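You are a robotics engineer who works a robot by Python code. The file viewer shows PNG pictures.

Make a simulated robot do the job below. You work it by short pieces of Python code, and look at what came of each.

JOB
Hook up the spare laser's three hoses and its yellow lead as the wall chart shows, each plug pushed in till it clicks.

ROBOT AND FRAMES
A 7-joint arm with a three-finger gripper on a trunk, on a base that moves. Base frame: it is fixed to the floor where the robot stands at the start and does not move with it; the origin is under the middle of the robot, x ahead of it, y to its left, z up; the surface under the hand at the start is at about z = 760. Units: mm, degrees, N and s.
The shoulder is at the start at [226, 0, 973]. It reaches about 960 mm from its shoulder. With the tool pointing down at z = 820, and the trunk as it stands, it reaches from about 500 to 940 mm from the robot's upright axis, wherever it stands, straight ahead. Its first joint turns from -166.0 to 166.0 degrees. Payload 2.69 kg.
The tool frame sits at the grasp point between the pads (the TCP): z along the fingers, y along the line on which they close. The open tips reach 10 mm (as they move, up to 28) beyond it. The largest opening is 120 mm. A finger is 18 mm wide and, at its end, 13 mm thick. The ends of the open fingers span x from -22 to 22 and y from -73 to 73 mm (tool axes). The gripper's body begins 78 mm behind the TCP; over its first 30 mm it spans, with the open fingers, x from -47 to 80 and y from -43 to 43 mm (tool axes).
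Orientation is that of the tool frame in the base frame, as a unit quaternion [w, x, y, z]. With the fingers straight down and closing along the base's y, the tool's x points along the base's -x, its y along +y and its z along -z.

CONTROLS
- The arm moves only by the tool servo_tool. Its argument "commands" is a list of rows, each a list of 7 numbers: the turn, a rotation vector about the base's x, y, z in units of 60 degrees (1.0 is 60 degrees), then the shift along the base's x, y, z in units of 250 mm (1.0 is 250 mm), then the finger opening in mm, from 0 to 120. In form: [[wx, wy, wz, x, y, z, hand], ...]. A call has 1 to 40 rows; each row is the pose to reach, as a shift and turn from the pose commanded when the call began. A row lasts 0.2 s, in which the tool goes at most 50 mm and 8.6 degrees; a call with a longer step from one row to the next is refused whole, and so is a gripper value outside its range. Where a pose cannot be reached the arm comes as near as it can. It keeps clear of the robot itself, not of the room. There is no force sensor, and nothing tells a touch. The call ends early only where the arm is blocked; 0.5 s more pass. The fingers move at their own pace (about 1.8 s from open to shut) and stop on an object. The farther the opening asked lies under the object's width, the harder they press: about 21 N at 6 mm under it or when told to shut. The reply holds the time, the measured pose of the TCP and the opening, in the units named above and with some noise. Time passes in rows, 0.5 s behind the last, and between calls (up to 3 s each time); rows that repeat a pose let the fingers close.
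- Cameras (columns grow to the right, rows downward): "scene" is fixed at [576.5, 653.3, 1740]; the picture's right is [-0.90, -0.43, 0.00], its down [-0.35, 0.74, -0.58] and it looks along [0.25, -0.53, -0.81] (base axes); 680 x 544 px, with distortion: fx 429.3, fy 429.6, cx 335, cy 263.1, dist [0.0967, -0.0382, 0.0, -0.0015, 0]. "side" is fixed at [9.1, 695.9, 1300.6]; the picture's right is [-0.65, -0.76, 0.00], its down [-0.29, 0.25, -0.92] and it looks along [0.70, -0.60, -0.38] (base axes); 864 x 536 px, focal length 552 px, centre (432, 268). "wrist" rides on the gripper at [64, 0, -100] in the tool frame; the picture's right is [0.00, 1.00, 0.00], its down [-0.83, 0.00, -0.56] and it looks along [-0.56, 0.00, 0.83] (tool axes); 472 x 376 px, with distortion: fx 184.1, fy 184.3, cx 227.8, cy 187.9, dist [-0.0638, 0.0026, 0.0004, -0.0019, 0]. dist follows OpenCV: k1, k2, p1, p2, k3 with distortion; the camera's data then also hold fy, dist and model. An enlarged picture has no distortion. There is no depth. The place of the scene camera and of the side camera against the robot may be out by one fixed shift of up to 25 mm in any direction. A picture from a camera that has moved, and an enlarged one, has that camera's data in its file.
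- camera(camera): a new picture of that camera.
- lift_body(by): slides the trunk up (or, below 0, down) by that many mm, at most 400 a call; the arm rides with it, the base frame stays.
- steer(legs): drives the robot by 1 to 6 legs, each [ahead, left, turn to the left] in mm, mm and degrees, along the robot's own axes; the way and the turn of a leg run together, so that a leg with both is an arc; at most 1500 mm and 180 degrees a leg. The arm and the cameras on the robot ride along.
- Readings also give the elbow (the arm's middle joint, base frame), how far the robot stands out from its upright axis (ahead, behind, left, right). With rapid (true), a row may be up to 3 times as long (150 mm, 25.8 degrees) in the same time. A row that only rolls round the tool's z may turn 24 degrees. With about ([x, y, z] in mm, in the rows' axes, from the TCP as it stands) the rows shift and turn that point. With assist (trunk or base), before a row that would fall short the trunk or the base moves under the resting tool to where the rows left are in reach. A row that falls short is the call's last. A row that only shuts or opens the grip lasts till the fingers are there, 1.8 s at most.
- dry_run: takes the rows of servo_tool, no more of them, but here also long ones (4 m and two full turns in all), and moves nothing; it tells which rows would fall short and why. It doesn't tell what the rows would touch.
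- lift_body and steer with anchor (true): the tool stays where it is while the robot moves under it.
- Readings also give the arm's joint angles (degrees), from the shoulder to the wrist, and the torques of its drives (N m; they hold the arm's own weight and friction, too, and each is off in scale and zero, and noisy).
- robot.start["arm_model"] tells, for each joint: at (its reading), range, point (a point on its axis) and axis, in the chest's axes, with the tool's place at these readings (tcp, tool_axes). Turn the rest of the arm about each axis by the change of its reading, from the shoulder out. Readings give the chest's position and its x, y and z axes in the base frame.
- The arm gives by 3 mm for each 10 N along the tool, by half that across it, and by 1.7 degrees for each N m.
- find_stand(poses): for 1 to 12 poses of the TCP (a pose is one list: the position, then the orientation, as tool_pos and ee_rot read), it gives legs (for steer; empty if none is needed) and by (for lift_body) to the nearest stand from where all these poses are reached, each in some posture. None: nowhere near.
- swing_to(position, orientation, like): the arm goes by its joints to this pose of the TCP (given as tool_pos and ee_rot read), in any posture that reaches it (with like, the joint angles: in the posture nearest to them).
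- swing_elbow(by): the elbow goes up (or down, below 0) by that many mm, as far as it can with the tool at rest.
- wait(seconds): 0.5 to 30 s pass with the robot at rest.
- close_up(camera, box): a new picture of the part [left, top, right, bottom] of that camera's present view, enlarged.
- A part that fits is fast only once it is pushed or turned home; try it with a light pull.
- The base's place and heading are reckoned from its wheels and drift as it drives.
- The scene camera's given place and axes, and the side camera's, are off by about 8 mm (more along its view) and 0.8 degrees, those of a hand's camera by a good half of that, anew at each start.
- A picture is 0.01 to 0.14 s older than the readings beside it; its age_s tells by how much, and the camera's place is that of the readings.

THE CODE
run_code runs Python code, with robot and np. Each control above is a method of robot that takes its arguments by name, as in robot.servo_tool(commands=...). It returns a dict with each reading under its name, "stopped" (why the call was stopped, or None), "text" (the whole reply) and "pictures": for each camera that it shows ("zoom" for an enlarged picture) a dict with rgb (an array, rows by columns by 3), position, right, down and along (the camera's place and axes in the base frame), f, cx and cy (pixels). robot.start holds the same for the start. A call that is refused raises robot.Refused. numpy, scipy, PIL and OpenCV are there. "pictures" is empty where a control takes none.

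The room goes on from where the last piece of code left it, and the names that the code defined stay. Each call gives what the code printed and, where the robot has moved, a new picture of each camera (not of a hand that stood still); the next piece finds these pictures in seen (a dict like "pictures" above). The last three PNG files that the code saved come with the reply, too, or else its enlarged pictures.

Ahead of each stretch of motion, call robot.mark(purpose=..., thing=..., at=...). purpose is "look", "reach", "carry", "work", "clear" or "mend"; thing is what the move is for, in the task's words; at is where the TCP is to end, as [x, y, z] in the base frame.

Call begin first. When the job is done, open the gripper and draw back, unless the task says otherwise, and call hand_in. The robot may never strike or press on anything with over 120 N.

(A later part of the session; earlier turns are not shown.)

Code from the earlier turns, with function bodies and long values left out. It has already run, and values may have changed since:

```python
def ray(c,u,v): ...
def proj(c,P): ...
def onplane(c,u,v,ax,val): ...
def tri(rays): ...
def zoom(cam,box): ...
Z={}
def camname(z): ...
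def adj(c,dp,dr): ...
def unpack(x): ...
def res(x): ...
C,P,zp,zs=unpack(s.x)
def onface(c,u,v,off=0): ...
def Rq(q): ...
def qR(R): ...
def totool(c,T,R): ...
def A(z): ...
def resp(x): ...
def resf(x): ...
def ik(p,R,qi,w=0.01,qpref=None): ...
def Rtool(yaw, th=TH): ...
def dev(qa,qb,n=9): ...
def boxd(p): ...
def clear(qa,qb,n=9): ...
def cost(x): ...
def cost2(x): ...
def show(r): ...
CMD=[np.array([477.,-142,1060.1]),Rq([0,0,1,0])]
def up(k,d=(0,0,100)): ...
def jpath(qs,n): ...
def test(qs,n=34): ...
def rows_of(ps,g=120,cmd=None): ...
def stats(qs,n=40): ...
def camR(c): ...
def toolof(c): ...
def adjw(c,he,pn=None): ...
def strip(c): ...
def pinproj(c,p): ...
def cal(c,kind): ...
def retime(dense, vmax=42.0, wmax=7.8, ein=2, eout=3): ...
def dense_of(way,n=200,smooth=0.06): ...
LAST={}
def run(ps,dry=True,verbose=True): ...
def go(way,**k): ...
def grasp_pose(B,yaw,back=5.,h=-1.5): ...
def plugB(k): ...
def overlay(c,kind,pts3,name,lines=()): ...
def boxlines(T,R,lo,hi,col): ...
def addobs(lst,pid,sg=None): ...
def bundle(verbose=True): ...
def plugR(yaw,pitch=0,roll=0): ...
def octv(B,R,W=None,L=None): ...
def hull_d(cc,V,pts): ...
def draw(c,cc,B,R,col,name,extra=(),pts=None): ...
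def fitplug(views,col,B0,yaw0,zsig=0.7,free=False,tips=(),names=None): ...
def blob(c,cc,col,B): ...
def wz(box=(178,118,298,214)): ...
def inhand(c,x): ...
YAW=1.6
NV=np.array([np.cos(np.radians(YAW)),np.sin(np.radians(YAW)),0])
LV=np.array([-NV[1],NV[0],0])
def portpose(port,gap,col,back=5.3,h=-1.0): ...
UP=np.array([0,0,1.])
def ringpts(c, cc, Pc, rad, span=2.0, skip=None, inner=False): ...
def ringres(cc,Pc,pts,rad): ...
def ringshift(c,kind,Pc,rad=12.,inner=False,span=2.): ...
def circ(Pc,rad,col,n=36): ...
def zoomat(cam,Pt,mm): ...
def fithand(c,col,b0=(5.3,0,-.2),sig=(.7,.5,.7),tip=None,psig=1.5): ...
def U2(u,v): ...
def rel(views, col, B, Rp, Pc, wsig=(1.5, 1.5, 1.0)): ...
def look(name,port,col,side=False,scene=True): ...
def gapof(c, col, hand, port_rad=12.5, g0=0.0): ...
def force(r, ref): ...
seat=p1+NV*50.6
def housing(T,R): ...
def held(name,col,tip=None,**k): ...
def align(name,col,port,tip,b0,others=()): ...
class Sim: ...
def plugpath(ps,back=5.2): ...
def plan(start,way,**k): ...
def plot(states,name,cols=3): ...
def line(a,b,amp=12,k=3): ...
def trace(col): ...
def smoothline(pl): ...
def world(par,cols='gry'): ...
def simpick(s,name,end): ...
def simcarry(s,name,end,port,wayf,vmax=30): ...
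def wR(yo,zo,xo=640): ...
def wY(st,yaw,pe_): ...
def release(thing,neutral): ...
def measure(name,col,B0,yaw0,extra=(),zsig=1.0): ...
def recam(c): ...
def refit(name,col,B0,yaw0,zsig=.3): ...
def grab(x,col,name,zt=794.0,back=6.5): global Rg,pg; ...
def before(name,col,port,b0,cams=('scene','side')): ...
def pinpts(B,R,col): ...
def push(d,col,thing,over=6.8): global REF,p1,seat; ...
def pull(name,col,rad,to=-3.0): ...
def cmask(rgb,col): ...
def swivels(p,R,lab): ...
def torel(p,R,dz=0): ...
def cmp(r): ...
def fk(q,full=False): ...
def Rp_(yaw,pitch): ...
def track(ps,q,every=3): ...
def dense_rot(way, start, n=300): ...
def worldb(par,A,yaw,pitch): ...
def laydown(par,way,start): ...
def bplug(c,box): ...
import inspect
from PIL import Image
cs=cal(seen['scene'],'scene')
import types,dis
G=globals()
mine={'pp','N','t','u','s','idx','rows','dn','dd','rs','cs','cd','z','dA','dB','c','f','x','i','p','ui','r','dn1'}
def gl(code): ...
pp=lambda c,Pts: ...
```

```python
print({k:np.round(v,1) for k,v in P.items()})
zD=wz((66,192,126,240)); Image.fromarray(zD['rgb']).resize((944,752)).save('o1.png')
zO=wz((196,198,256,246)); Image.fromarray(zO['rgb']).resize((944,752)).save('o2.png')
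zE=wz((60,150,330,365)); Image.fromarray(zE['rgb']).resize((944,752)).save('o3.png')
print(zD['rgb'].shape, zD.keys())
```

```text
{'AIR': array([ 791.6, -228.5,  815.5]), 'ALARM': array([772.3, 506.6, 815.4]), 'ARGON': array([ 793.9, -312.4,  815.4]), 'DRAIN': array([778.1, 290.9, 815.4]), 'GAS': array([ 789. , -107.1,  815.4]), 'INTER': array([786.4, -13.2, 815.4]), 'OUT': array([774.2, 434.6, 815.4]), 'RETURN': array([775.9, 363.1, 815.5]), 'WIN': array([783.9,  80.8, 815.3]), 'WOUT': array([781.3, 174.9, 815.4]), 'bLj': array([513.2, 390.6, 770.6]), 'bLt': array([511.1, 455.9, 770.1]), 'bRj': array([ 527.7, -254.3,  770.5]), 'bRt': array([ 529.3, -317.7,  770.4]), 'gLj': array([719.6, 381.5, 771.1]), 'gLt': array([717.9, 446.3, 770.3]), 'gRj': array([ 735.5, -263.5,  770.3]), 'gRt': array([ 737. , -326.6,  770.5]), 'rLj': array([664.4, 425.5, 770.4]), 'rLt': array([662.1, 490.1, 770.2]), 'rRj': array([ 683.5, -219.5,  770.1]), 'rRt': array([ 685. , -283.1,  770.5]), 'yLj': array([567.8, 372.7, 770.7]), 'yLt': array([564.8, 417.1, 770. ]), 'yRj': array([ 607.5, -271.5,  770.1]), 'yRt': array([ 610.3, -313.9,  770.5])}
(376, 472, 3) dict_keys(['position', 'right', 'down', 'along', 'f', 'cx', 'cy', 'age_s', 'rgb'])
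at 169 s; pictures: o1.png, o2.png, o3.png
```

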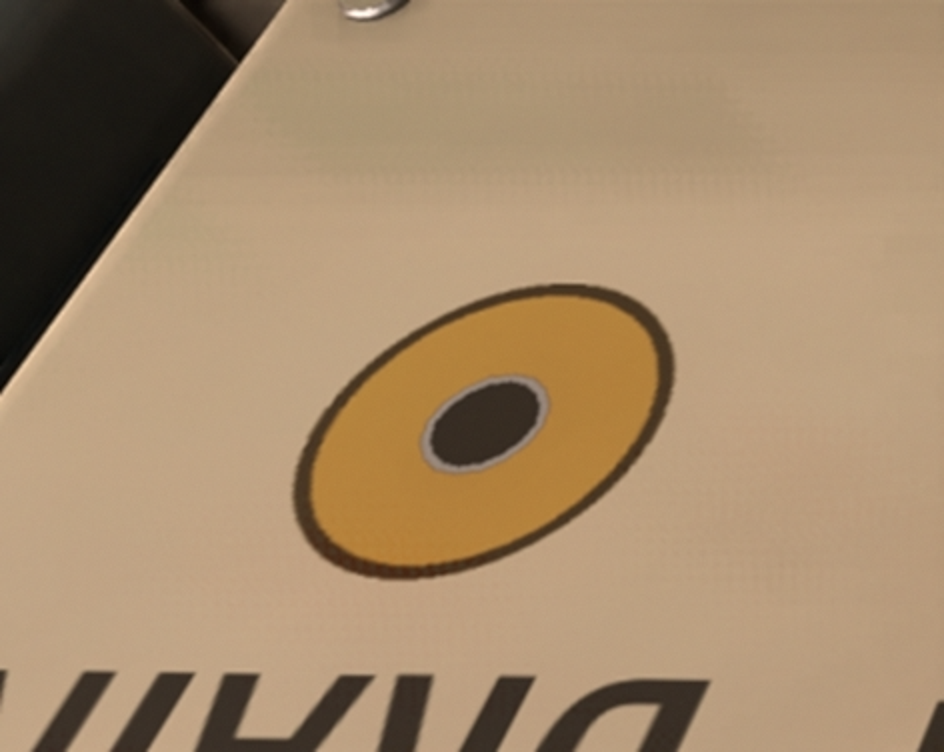

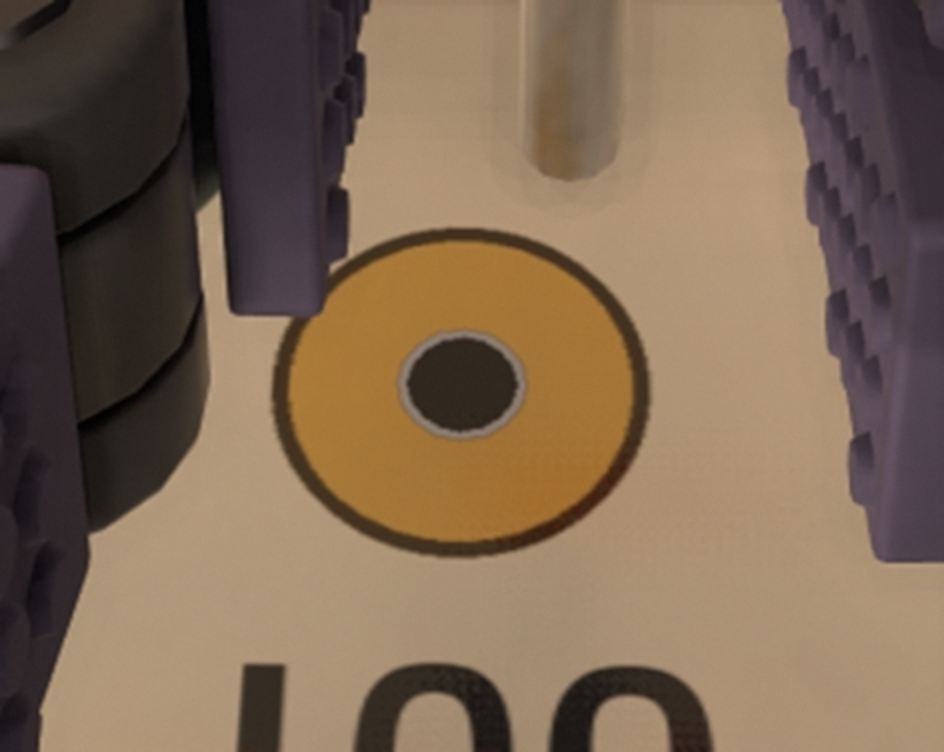

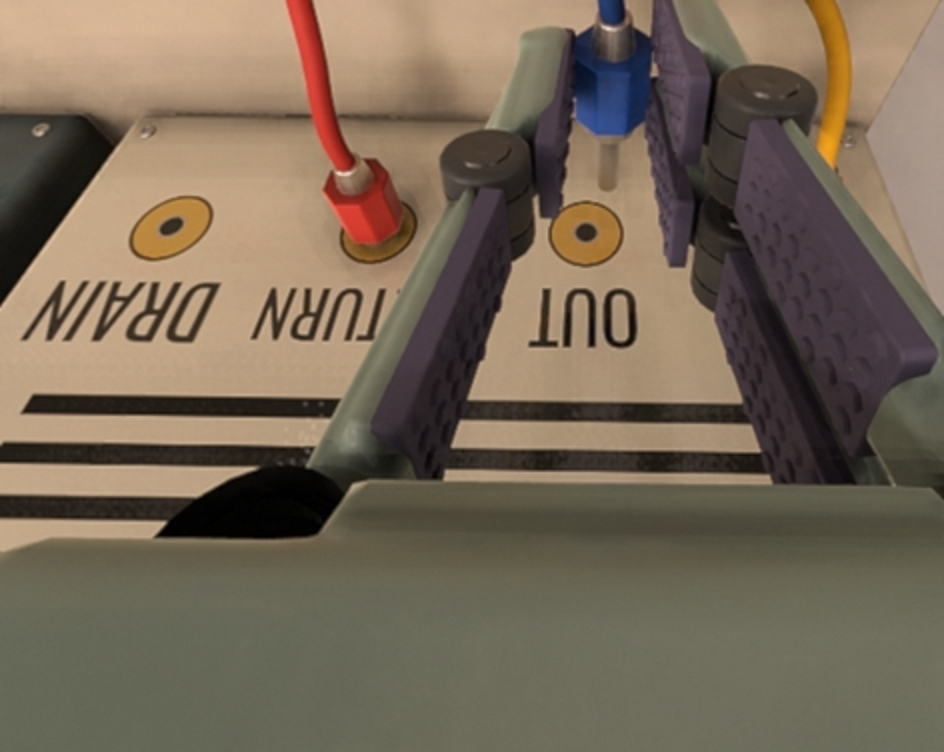

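```python
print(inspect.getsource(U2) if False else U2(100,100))
cD=cal(zD,'wrist'); cO=cal(zO,'wrist')
for zz in (813.5,814.2,815):
    a_=onplane(cD,*U2(485,424),2,zz); b_=onplane(cO,*U2(462.5,384.5),2,zz)
    v_=b_-a_
    print(zz,a_,b_,np.linalg.norm(v_),np.degrees(np.arctan2(-v_[0],v_[1])))
v_=P['OUT']-P['DRAIN']; print(np.linalg.norm(v_),np.degrees(np.arctan2(-v_[0],v_[1])))
print([ (i_.opname,i_.argval) for i_ in dis.get_instructions(align.__code__) if i_.opname.startswith(('LOAD','STORE'))])
```

```text
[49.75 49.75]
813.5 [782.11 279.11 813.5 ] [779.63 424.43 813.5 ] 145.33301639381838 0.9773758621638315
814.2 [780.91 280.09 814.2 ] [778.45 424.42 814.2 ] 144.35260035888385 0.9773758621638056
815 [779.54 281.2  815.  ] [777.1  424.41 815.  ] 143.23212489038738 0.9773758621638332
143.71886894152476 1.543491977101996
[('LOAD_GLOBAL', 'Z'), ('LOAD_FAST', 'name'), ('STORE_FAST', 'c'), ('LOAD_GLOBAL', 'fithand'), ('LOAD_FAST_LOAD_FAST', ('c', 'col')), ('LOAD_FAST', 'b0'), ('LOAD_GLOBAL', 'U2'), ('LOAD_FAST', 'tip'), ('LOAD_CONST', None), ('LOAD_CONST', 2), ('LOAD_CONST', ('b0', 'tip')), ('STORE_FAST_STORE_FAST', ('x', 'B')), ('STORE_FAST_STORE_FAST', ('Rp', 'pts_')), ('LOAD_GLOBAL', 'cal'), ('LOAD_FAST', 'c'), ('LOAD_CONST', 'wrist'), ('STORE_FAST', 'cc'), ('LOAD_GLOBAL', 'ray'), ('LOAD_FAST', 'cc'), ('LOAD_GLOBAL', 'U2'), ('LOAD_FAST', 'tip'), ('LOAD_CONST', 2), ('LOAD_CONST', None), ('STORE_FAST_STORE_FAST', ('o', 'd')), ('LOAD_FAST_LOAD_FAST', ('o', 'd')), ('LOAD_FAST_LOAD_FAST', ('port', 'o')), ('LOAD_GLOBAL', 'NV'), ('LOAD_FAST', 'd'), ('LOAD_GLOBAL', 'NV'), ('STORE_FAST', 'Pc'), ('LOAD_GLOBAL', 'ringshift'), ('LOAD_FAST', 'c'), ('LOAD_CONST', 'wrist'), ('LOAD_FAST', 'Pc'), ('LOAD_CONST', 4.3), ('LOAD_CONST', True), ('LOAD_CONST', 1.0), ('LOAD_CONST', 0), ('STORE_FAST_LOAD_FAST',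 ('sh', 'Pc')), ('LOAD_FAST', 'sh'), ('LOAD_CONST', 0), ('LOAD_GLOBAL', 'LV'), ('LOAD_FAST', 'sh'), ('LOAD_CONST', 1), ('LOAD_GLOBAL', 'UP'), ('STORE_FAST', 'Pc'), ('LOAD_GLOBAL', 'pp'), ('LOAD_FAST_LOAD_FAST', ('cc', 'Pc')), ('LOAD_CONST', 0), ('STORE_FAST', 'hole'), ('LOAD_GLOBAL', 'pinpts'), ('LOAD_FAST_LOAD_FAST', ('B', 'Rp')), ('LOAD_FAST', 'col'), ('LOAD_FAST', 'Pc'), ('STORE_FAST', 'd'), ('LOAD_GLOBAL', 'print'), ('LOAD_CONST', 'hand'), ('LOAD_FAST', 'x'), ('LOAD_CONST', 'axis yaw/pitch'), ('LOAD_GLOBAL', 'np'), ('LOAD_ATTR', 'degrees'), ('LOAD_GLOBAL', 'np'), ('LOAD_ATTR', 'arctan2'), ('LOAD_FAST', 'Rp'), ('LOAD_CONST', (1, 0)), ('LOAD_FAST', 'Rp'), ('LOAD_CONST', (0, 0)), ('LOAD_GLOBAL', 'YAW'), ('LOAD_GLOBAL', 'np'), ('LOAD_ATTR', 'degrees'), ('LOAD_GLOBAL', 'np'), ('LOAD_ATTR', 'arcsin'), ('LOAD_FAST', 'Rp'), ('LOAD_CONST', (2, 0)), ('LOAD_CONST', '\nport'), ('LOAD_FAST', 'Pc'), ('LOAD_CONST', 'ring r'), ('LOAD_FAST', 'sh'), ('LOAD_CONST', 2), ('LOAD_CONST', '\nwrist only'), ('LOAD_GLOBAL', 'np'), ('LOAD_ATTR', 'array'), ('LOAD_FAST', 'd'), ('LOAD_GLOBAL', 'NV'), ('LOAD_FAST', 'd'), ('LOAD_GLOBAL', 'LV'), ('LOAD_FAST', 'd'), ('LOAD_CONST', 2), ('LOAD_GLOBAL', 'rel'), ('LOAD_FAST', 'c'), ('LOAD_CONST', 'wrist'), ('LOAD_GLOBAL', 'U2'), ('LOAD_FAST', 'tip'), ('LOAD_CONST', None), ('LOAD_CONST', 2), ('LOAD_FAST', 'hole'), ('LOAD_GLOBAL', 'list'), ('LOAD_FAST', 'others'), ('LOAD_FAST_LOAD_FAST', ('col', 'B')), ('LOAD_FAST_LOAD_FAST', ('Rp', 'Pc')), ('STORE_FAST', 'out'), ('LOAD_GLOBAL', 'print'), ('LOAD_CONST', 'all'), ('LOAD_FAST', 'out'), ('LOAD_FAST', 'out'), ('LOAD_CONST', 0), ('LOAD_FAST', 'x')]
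at 169 s; pictures: none, as the robot has not moved
```

```python
OLD=dict(P={k:v.copy() for k,v in P.items()},YAW=YAW,NV=NV.copy(),LV=LV.copy(),cal=cal)
print(NV,LV)
dth=np.radians(-0.57); Rd=np.array([[np.cos(dth),-np.sin(dth),0],[np.sin(dth),np.cos(dth),0],[0,0,1]])
bb_=np.array([-107.5,-2.6,0]); sh_=np.array([-0.7,-0.4,0])
def W2R(p): return Rd@(np.array(p,float)-bb_)+bb_+sh_
for k in P: P[k]=W2R(OLD['P'][k])
YAW=OLD['YAW']-0.57; NV=Rd@OLD['NV']; LV=Rd@OLD['LV']
def cal(c,kind):
    o=dict(OLD['cal'](c,kind))
    if kind!='wrist':
        o['position']=W2R(o['position'])
        for k in('right','down','along'): o[k]=Rd@np.array(o[k])
    return o
print(P['OUT'],P['DRAIN'],P['WIN'],YAW)
before('out','b',P['OUT'],(5.0,0,1))
```

```text
[1.   0.03 0.  ] [-0.03  1.    0.  ]
[777.81 425.39 815.44] [780.26 281.69 815.43] [784.03  71.55 815.34] 1.0300000000000002
[ 3.62 -0.08  2.58  0.28 -7.7   0.3 ]
at 169 s; pictures: o1.png, o2.png, o3.png
```

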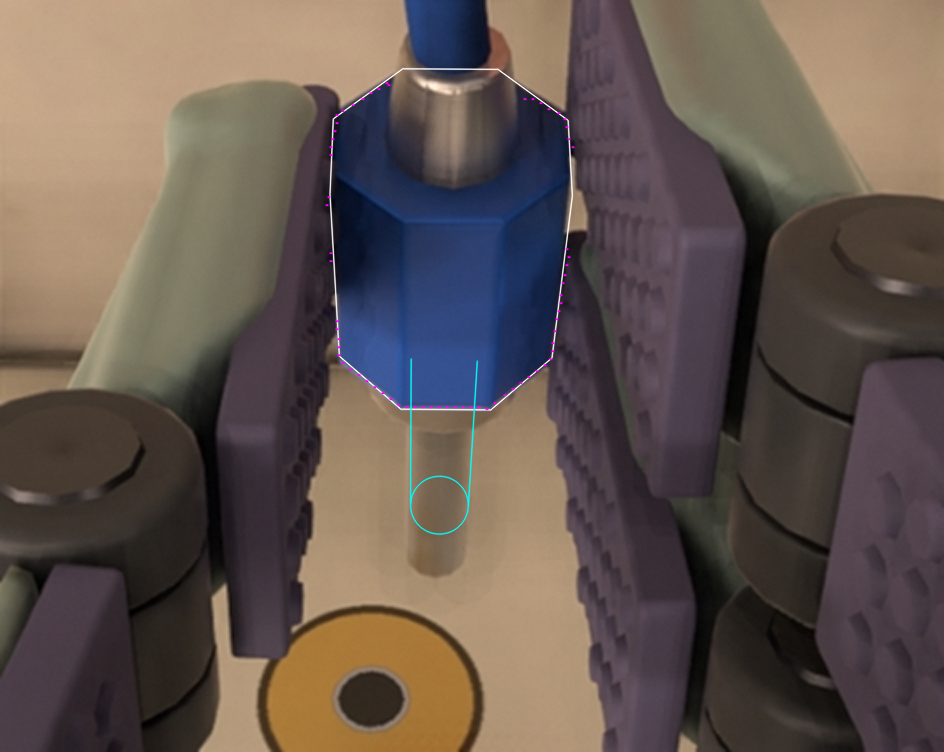

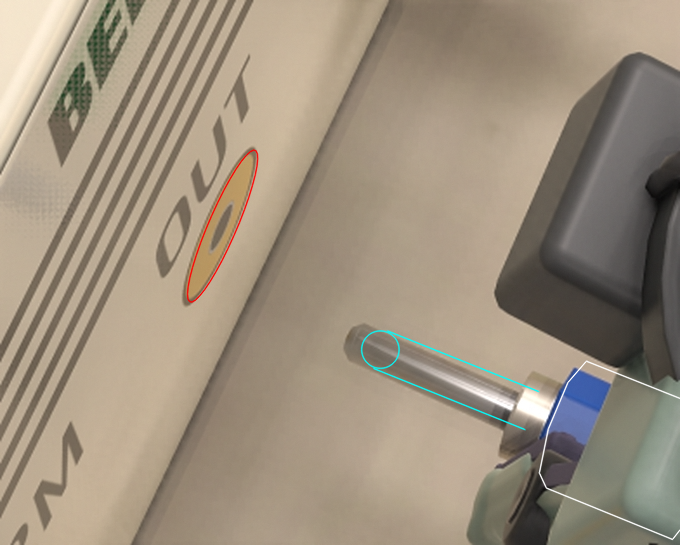

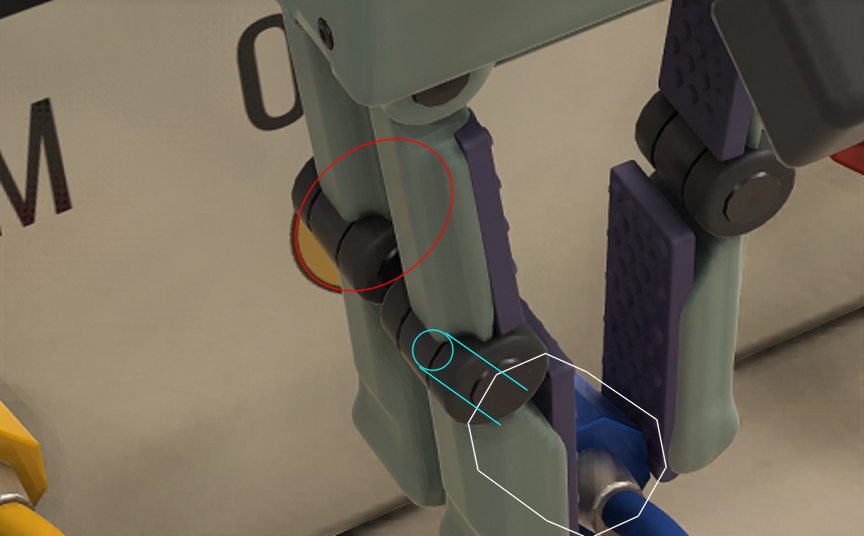

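```python
d,xh=align('w_out','b',P['OUT'],(436,548,371,699),(5.0,0,1),[(Z['sc_out'],'scene',(350,340),(222,227))])
print(d,xh)
print([ (i_.opname,i_.argval) for i_ in dis.get_instructions(push.__code__) if i_.opname.startswith(('LOAD','STORE','BINARY'))])
print(CMD[0],LAST['r']['tool_pos'])
```

```text
hand [ 5.12 -0.03  0.81 -0.12 -0.93 -0.02] axis yaw/pitch 0.3857246578508451 -1.099429474818593 
port [777.83 424.31 814.35] ring r 4.3789026826225275 
wrist only [-25.8    6.81  -1.54]
all (array([-23.39,   6.87,  -2.36]), array([ 1.07,  0.04, -0.02, -1.35, -0.05,  0.8 ]), np.float64(1.712204754592208))
[-23.39   6.87  -2.36] [ 5.12 -0.03  0.81 -0.12 -0.93 -0.02]
[('LOAD_CONST', 'joint torques'), ('LOAD_GLOBAL', 'LAST'), ('LOAD_CONST', 'r'), ('BINARY_SUBSCR', None), ('LOAD_CONST', 'joint torques'), ('BINARY_SUBSCR', None), ('STORE_GLOBAL', 'REF'), ('LOAD_GLOBAL', 'PIN'), ('LOAD_ATTR', 'get'), ('LOAD_FAST', 'col'), ('LOAD_CONST', 30), ('STORE_FAST', 'L_'), ('LOAD_GLOBAL', 'CMD'), ('LOAD_CONST', 1), ('BINARY_SUBSCR', None), ('STORE_FAST', 'R'), ('LOAD_GLOBAL', 'CMD'), ('LOAD_CONST', 0), ('BINARY_SUBSCR', None), ('LOAD_ATTR', 'copy'), ('STORE_FAST_LOAD_FAST', ('p0', 'p0')), ('LOAD_FAST', 'd'), ('LOAD_CONST', 1), ('BINARY_SUBSCR', None), ('LOAD_GLOBAL', 'LV'), ('BINARY_OP', 5), ('BINARY_OP', 10), ('LOAD_FAST', 'd'), ('LOAD_CONST', 2), ('BINARY_SUBSCR', None), ('LOAD_GLOBAL', 'UP'), ('BINARY_OP', 5), ('BINARY_OP', 10), ('STORE_GLOBAL', 'p1'), ('LOAD_FAST', 'd'), ('LOAD_CONST', 0), ('BINARY_SUBSCR', None), ('STORE_FAST', 'g'), ('LOAD_GLOBAL', 'p1'), ('LOAD_GLOBAL', 'NV'), ('LOAD_FAST_LOAD_FAST', ('g', 'L_')), ('BINARY_OP', 0), ('BINARY_OP', 5), ('BINARY_OP', 0), ('STORE_GLOBAL', 'seat'), ('LOAD_GLOBAL', 'robot'), ('LOAD_ATTR', 'mark'), ('LOAD_CONST', 'work'), ('LOAD_FAST', 'thing'),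 ('LOAD_GLOBAL', 'seat'), ('LOAD_ATTR', 'round'), ('LOAD_CONST', 0), ('LOAD_ATTR', 'tolist'), ('LOAD_CONST', ('purpose', 'thing', 'at')), ('LOAD_GLOBAL', 'min'), ('LOAD_CONST', 4), ('LOAD_FAST', 'g'), ('LOAD_CONST', 0.3), ('BINARY_OP', 5), ('STORE_FAST_LOAD_FAST', ('ss', 'g')), ('LOAD_FAST', 'L_'), ('BINARY_OP', 0), ('LOAD_FAST', 'over'), ('BINARY_OP', 0), ('STORE_FAST', 'end'), ('LOAD_FAST', 'ss'), ('LOAD_CONST', -1), ('BINARY_SUBSCR', None), ('LOAD_FAST', 'end'), ('LOAD_CONST', 1e-06), ('BINARY_OP', 10), ('LOAD_FAST', 'ss'), ('LOAD_CONST', -1), ('BINARY_SUBSCR', None), ('STORE_FAST_LOAD_FAST', ('s_', 's_')), ('LOAD_FAST', 'g'), ('LOAD_CONST', 8), ('BINARY_OP', 10), ('LOAD_CONST', 6), ('LOAD_FAST_LOAD_FAST', ('s_', 'g')), ('LOAD_CONST', 4), ('BINARY_OP', 0), ('LOAD_CONST', 3.5), ('LOAD_FAST_LOAD_FAST', ('s_', 'end')), ('LOAD_CONST', 14), ('BINARY_OP', 10), ('LOAD_CONST', 6), ('LOAD_CONST', 3), ('STORE_FAST', 'step'), ('LOAD_FAST', 'ss'), ('LOAD_ATTR', 'append'), ('LOAD_GLOBAL', 'min'), ('LOAD_FAST_LOAD_FAST', ('end', 's_')), ('LOAD_FAST', 'step'), ('BINARY_OP', 0), ('LOAD_FAST', 'ss'), ('LOAD_CONST', -1), ('BINARY_SUBSCR', None), ('LOAD_FAST', 'end'), ('LOAD_CONST', 1e-06), ('BINARY_OP', 10), ('LOAD_GLOBAL', 'run'), ('LOAD_FAST', 'ss'), ('LOAD_FAST_AND_CLEAR', 's_'), ('STORE_FAST', 's_'), ('LOAD_GLOBAL', 'p1'), ('LOAD_GLOBAL', 'NV'), ('LOAD_FAST', 's_'), ('BINARY_OP', 5), ('BINARY_OP', 0), ('LOAD_FAST', 'R'), ('LOAD_CONST', 6), ('STORE_FAST', 's_'), ('STORE_FAST', 'r'), ('LOAD_GLOBAL', 'print'), ('LOAD_CONST', 'force'), ('LOAD_GLOBAL', 'force'), ('LOAD_FAST', 'r'), ('LOAD_GLOBAL', 'REF'), ('LOAD_FAST', 'r'), ('STORE_FAST', 's_')]
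[693.2  431.32 839.41] [690.8, 430.7, 839.3]
at 169 s; pictures: none, as the robot has not moved
```

```python
print(toolof(Z['w_out']))
Tn=toolof(Z['w_out'])[0]
tipw=Tn+np.array([np.cos(np.radians(1.5)),np.sin(np.radians(1.5)),0])*62   # only for the lever arm of the yaw correction
# yaw correction -0.45 deg about TCP moves the tip by about -0.48 mm laterally
pn=CMD[0]+NV*12.0+LV*(-6.85+0.48)+UP*2.0
Rn=Rtool(1.15)
print(pn)
robot.mark(purpose='carry',thing='blue hose plug, to the chiller OUT port',at=[float(v) for v in pn.round(0)])
p0_=CMD[0].copy()
r=run([(p0_+(pn-p0_)*a_,Rn if a_>0.5 else Rtool(1.4),6) for a_ in (0.35,0.8,1.0)])
before('out','b',P['OUT'],(5.0,0,1))
```

```text
(array([692.91, 429.24, 839.21]), array([[-0.97, -0.03,  0.26],
       [-0.03,  1.  ,  0.01],
       [-0.26, -0.  , -0.97]]))
[705.31 425.16 841.41]
None t 169.8 pos [704.8, 424.0, 842.0] rot [0.128, -0.009, 0.992, 0.0] open 18.9 
 q [-14.1, 67.9, 41.4, 65.8, -45.5, -103.9, 3.8] elbow [319.8, 372.2, 920.1] chest [-7.4, 71.4, 1030.7] base [-107.5, -2.6, 34.5] 
 tq [0.77, 24.61, -6.38, 5.7, 0.0, 0.56, -0.01]
 err [-0.5 -1.2  0.6] [-0.14  0.29 -0.13]
[ 4.92 -0.12  1.16  0.49 -4.62  1.17]
at 170 s; pictures: scene, wrist, side, o1.png, o2.png, o3.png
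```

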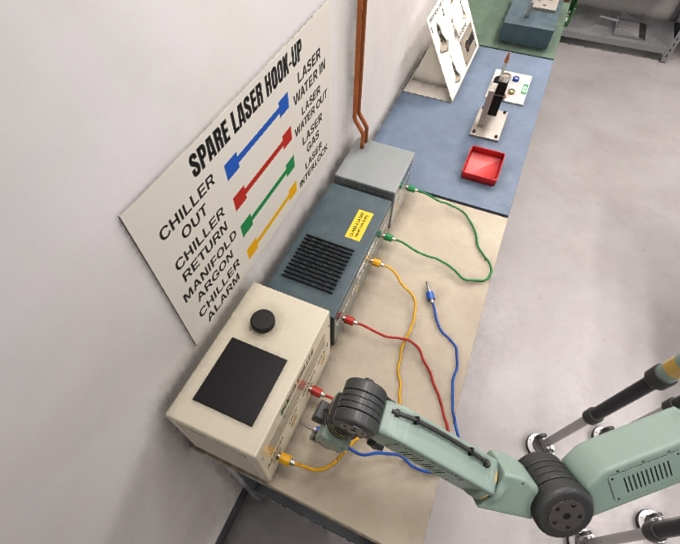

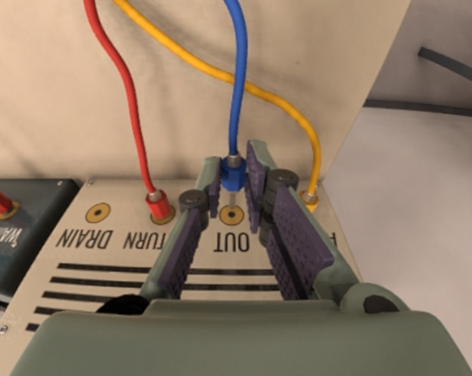

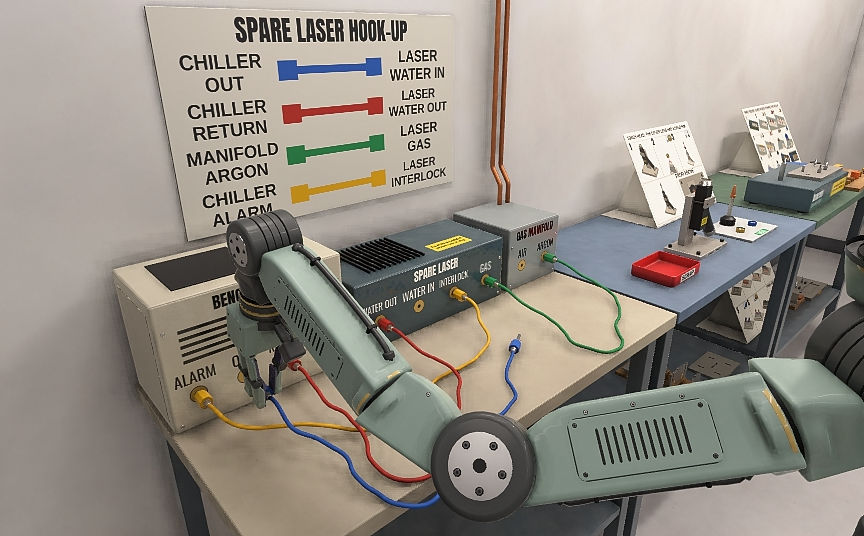

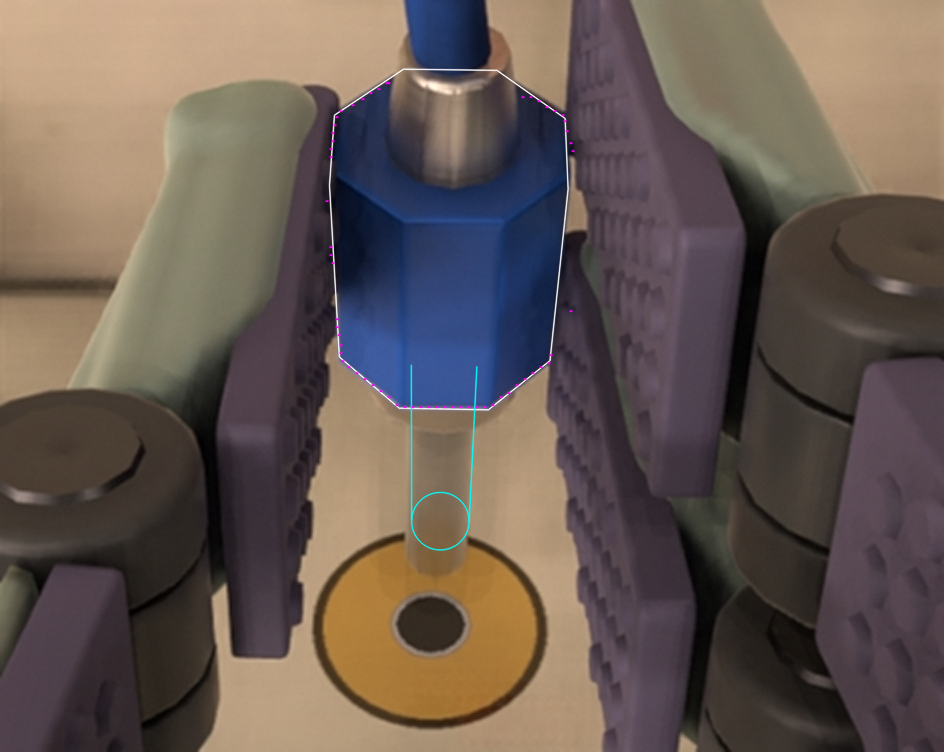

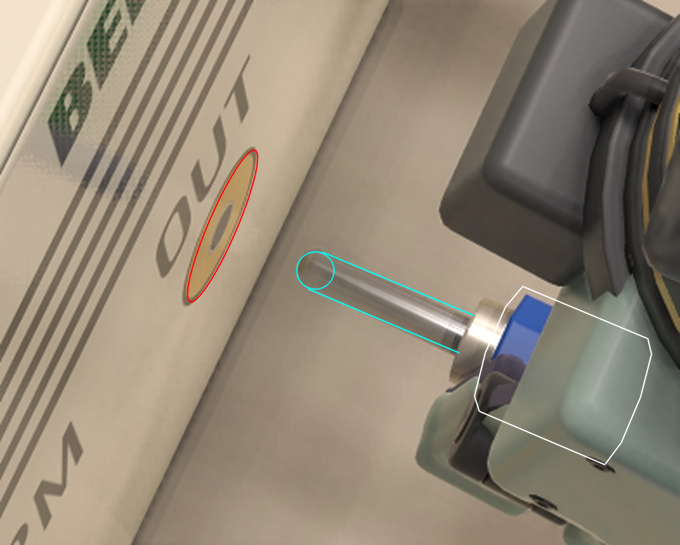

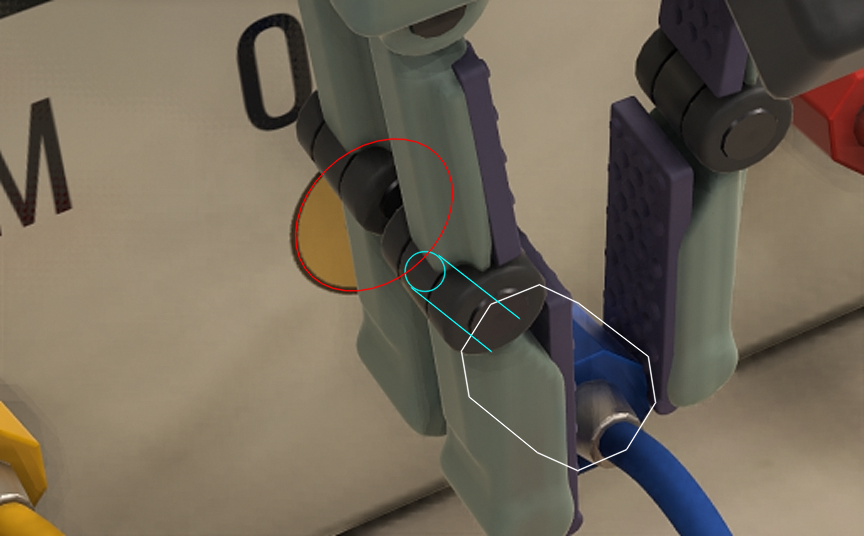

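```python
print(toolof(Z['w_out'])[0])
before('out','b',P['OUT'],(5.0,0,1))
print(toolof(Z['w_out'])[0],CMD[0])
Image.fromarray(Z['sc_out']['rgb']).crop((180,160,380,320)).resize((1000,800),Image.LANCZOS).save('o3.png')
```

```text
[705.73 423.83 842.22]
[ 4.9  -0.13  1.18  0.54 -4.73  1.28]
[705.73 423.83 842.22] [705.31 425.16 841.41]
at 170 s; pictures: o1.png, o2.png, o3.png
```

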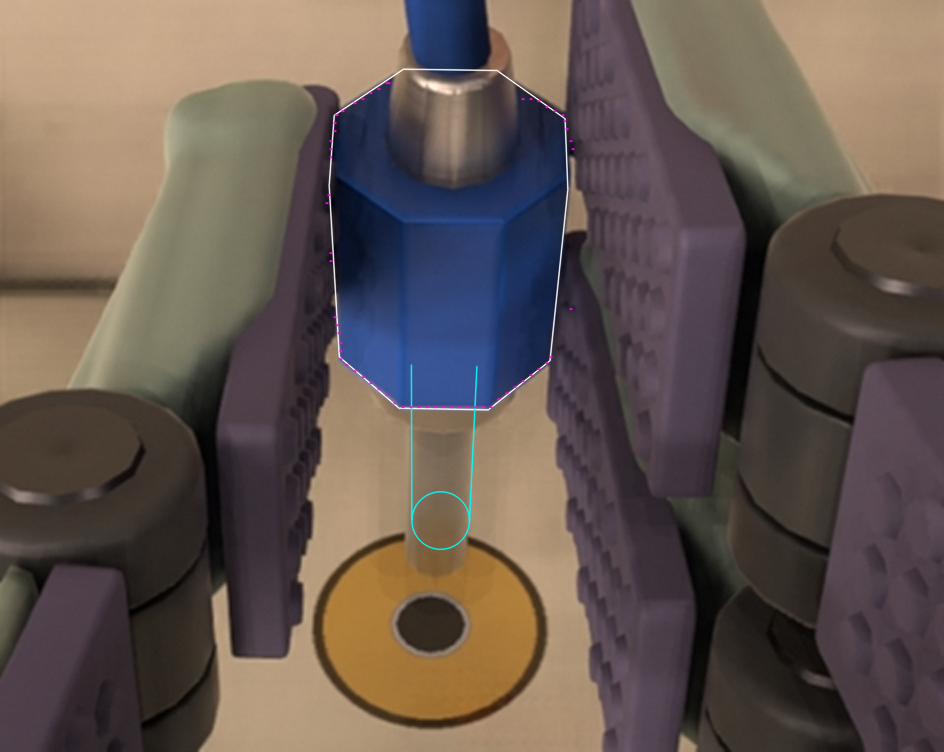

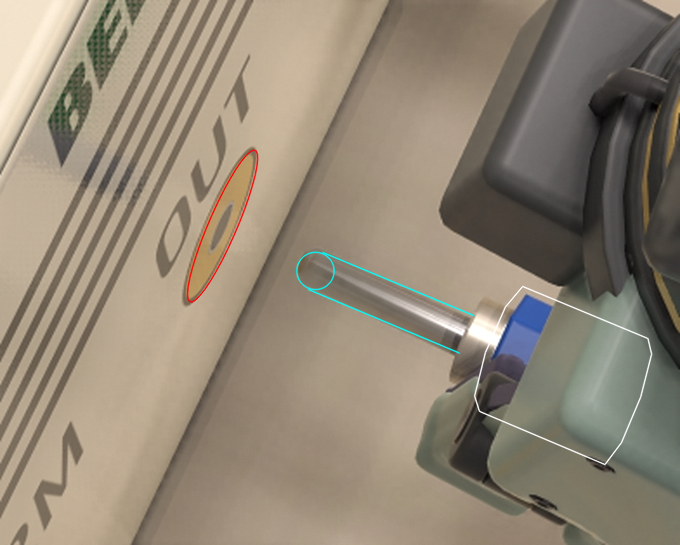

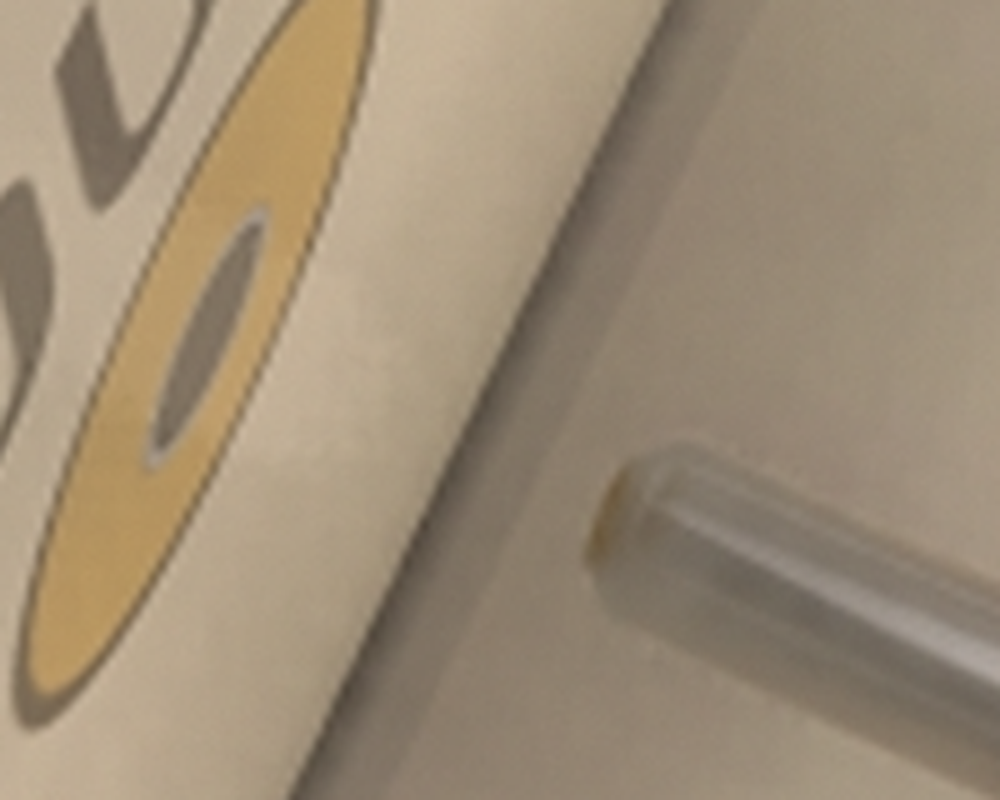

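```python
d,xh=align('w_out','b',P['OUT'],(436,548,431,624),(5.0,0,1),[(Z['sc_out'],'scene',(302,263),(221.3,227.2))])
```

```text
hand [ 5.91 -0.14  0.02  0.11 -0.09  1.3 ] axis yaw/pitch 0.11493617305867665 -0.2576080000319707 
port [777.83 424.53 815.38] ring r 4.352465348215042 
wrist only [-12.28   0.46   0.35]
all (array([-11.59,   0.28,   0.26]), array([ 0.33, -0.12,  0.12, -0.36,  0.04,  0.21]), np.float64(0.702106545515064))
at 170 s; pictures: none, as the robot has not moved
```

```python
r=push(d,'b','blue hose plug into the chiller OUT port',over=7.0)
look('out2',P['OUT'],'b')
print(gapof(Z['w_out2'],'b',xh,11.9))
```

```text
None t 172.3 pos [748.2, 425.8, 841.2] rot [0.123, -0.009, 0.992, -0.001] open 18.9 
 q [-6.7, 74.7, 40.9, 48.0, -45.0, -97.7, 8.1] elbow [356.2, 342.6, 960.1] chest [-6.5, 70.8, 1030.2] base [-107.5, -2.6, 34.5] 
 tq [3.01, 27.96, -6.14, 8.3, -0.14, 3.82, 0.02]
 err [-5.7  0.   0.1] [-0.26  0.86 -0.14]
force [12.74  1.22]
(array([-0.03, -0.2 ]), 19)
at 172 s; pictures: scene, wrist, side, o1.png, o2.png
```

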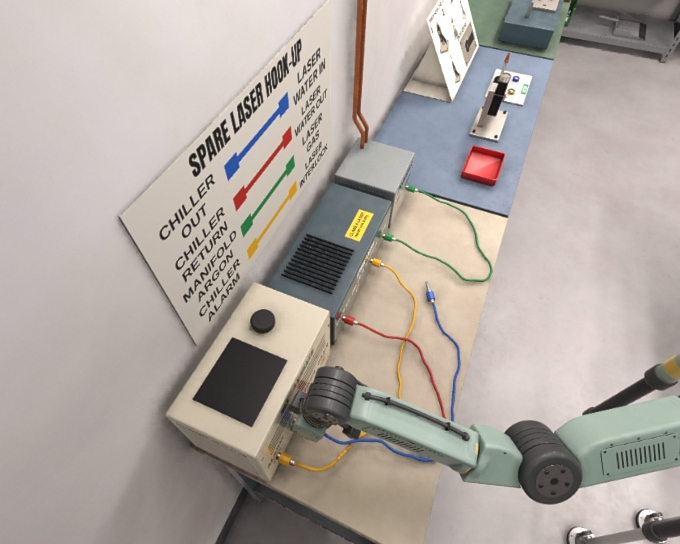

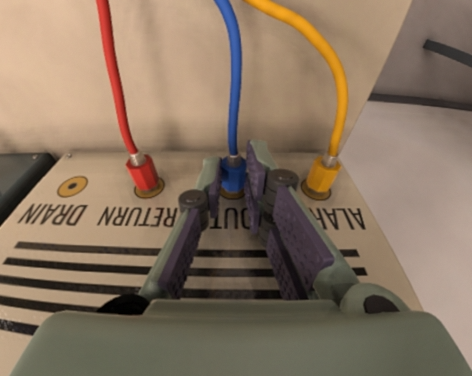

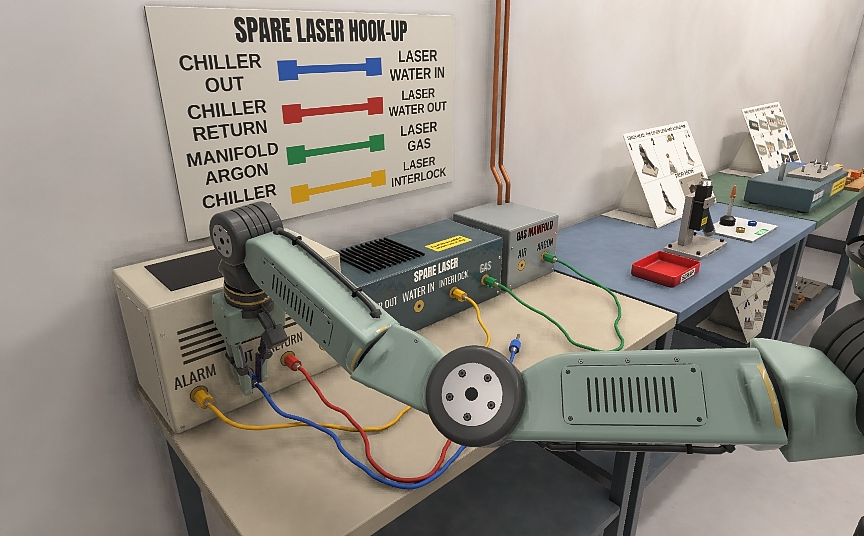

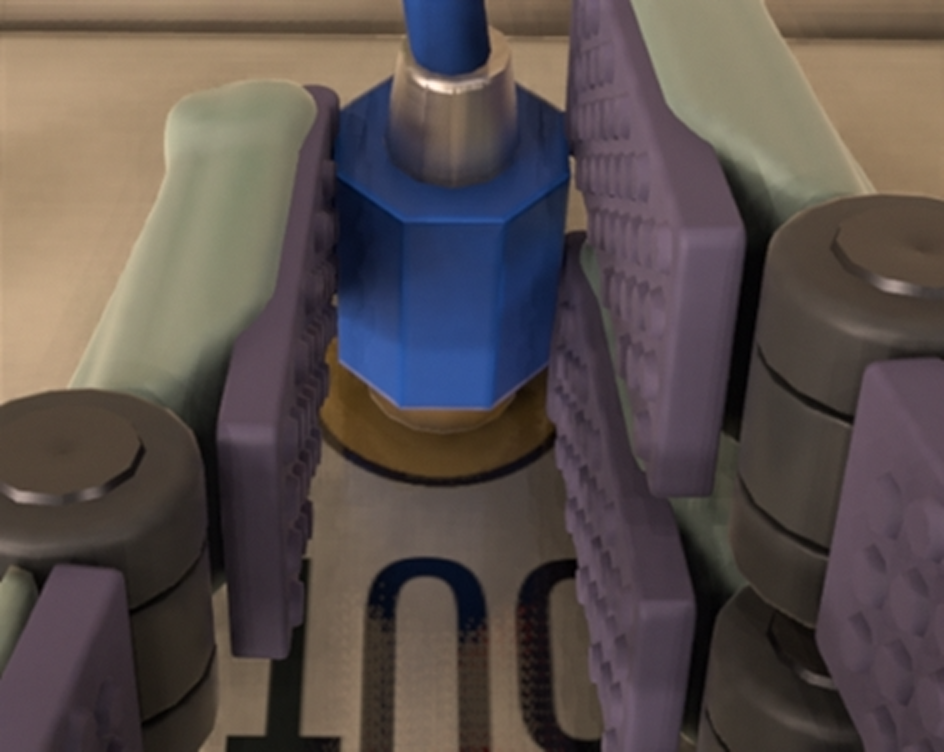

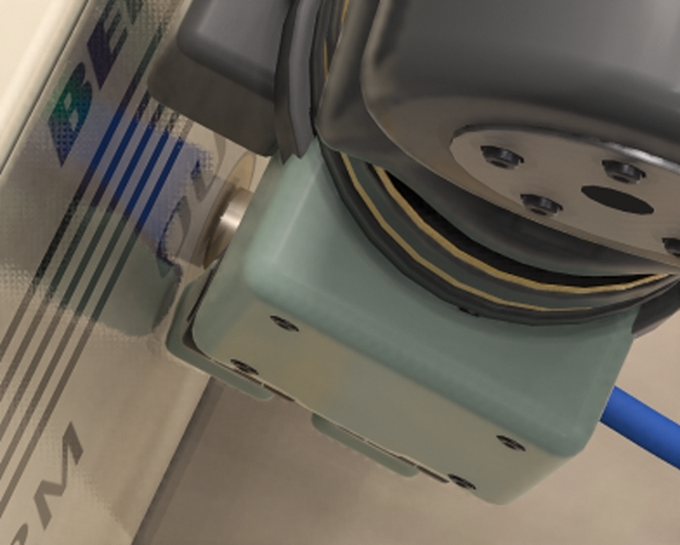

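```python
zs=zoomat('scene',P['OUT'],45)
Image.fromarray(zs['rgb']).resize((1360,1088),Image.LANCZOS).save('o1.png')
print(gapof(Z['w_out2'],'b',np.array([5.12,-0.03,0.81,-0.12,-0.93,0]),11.9), seat, CMD[0])
```

```text
(array([ 0.06, -0.26]), 19) [746.9  425.63 841.15] [753.9  425.75 841.15]
at 172 s; pictures: o1.png
```

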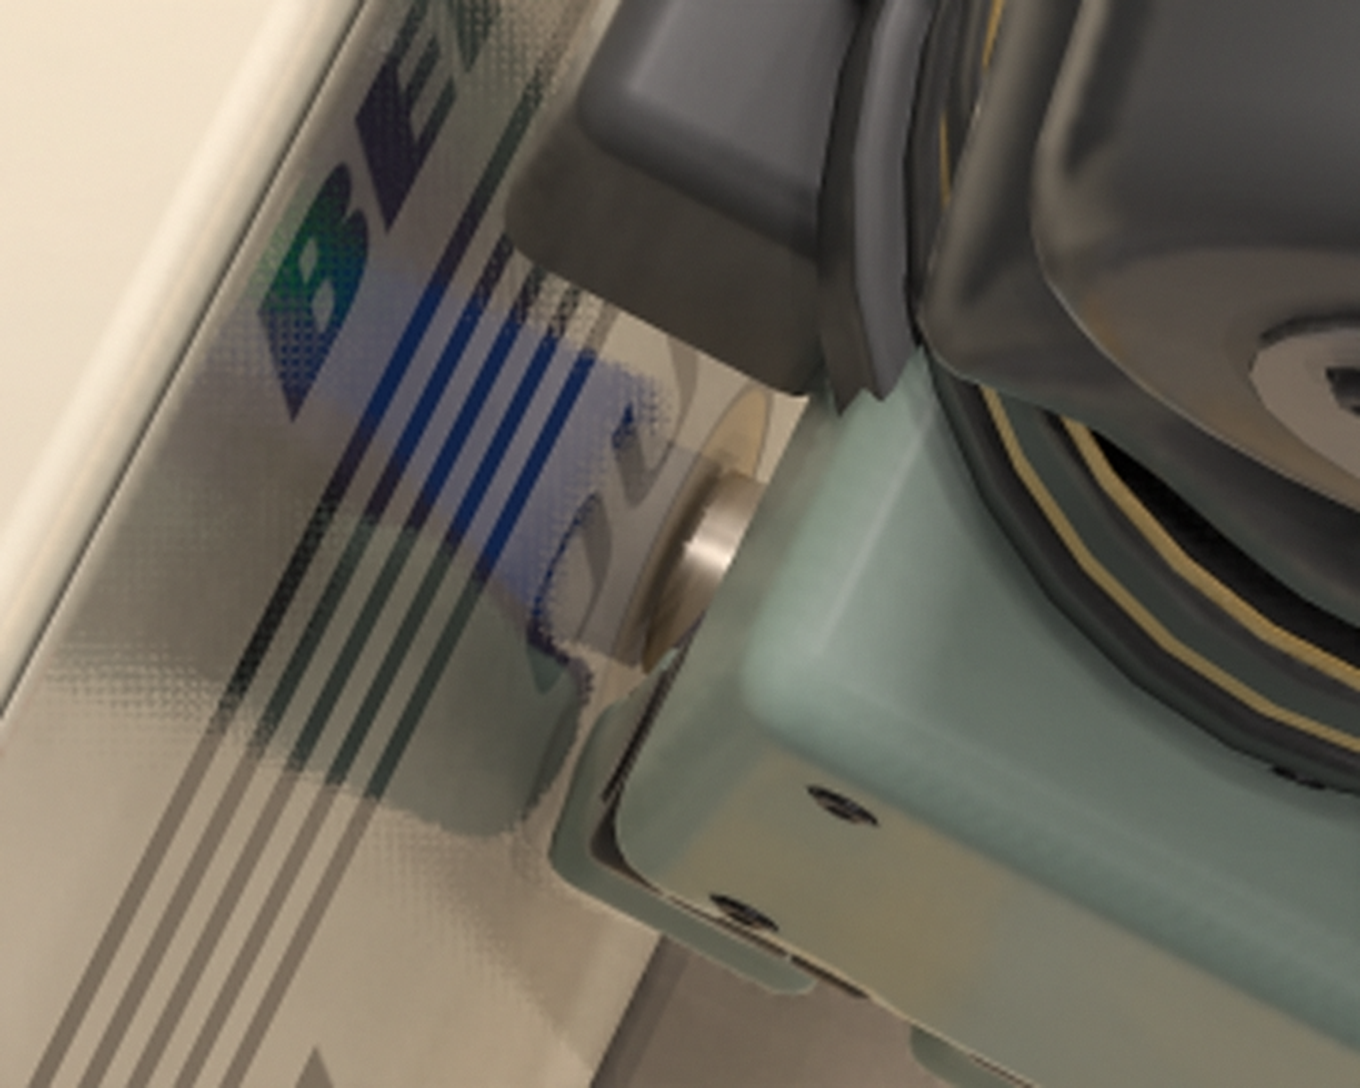

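```python
pull('out3','b',11.9,-3.0)
```

```text
None t 173.1 pos [748.2, 425.4, 839.2] rot [0.133, -0.012, 0.991, 0.003] open 18.3 
 q [-8.0, 73.1, 40.8, 51.8, -44.6, -97.7, 6.9] elbow [350.2, 349.9, 950.3] chest [-5.1, 71.4, 1029.4] base [-107.1, -2.5, 34.5] 
 tq [-3.17, 25.09, -5.2, 6.2, -0.04, -2.08, 0.07]
 err [ 4.3 -0.2 -1.9] [ 0.16 -0.29  0.26]
force [-10.32  -1.41]
gap (array([ 0.09, -0.02]), 18)
at 173 s; pictures: scene, wrist, side, o1.png
```

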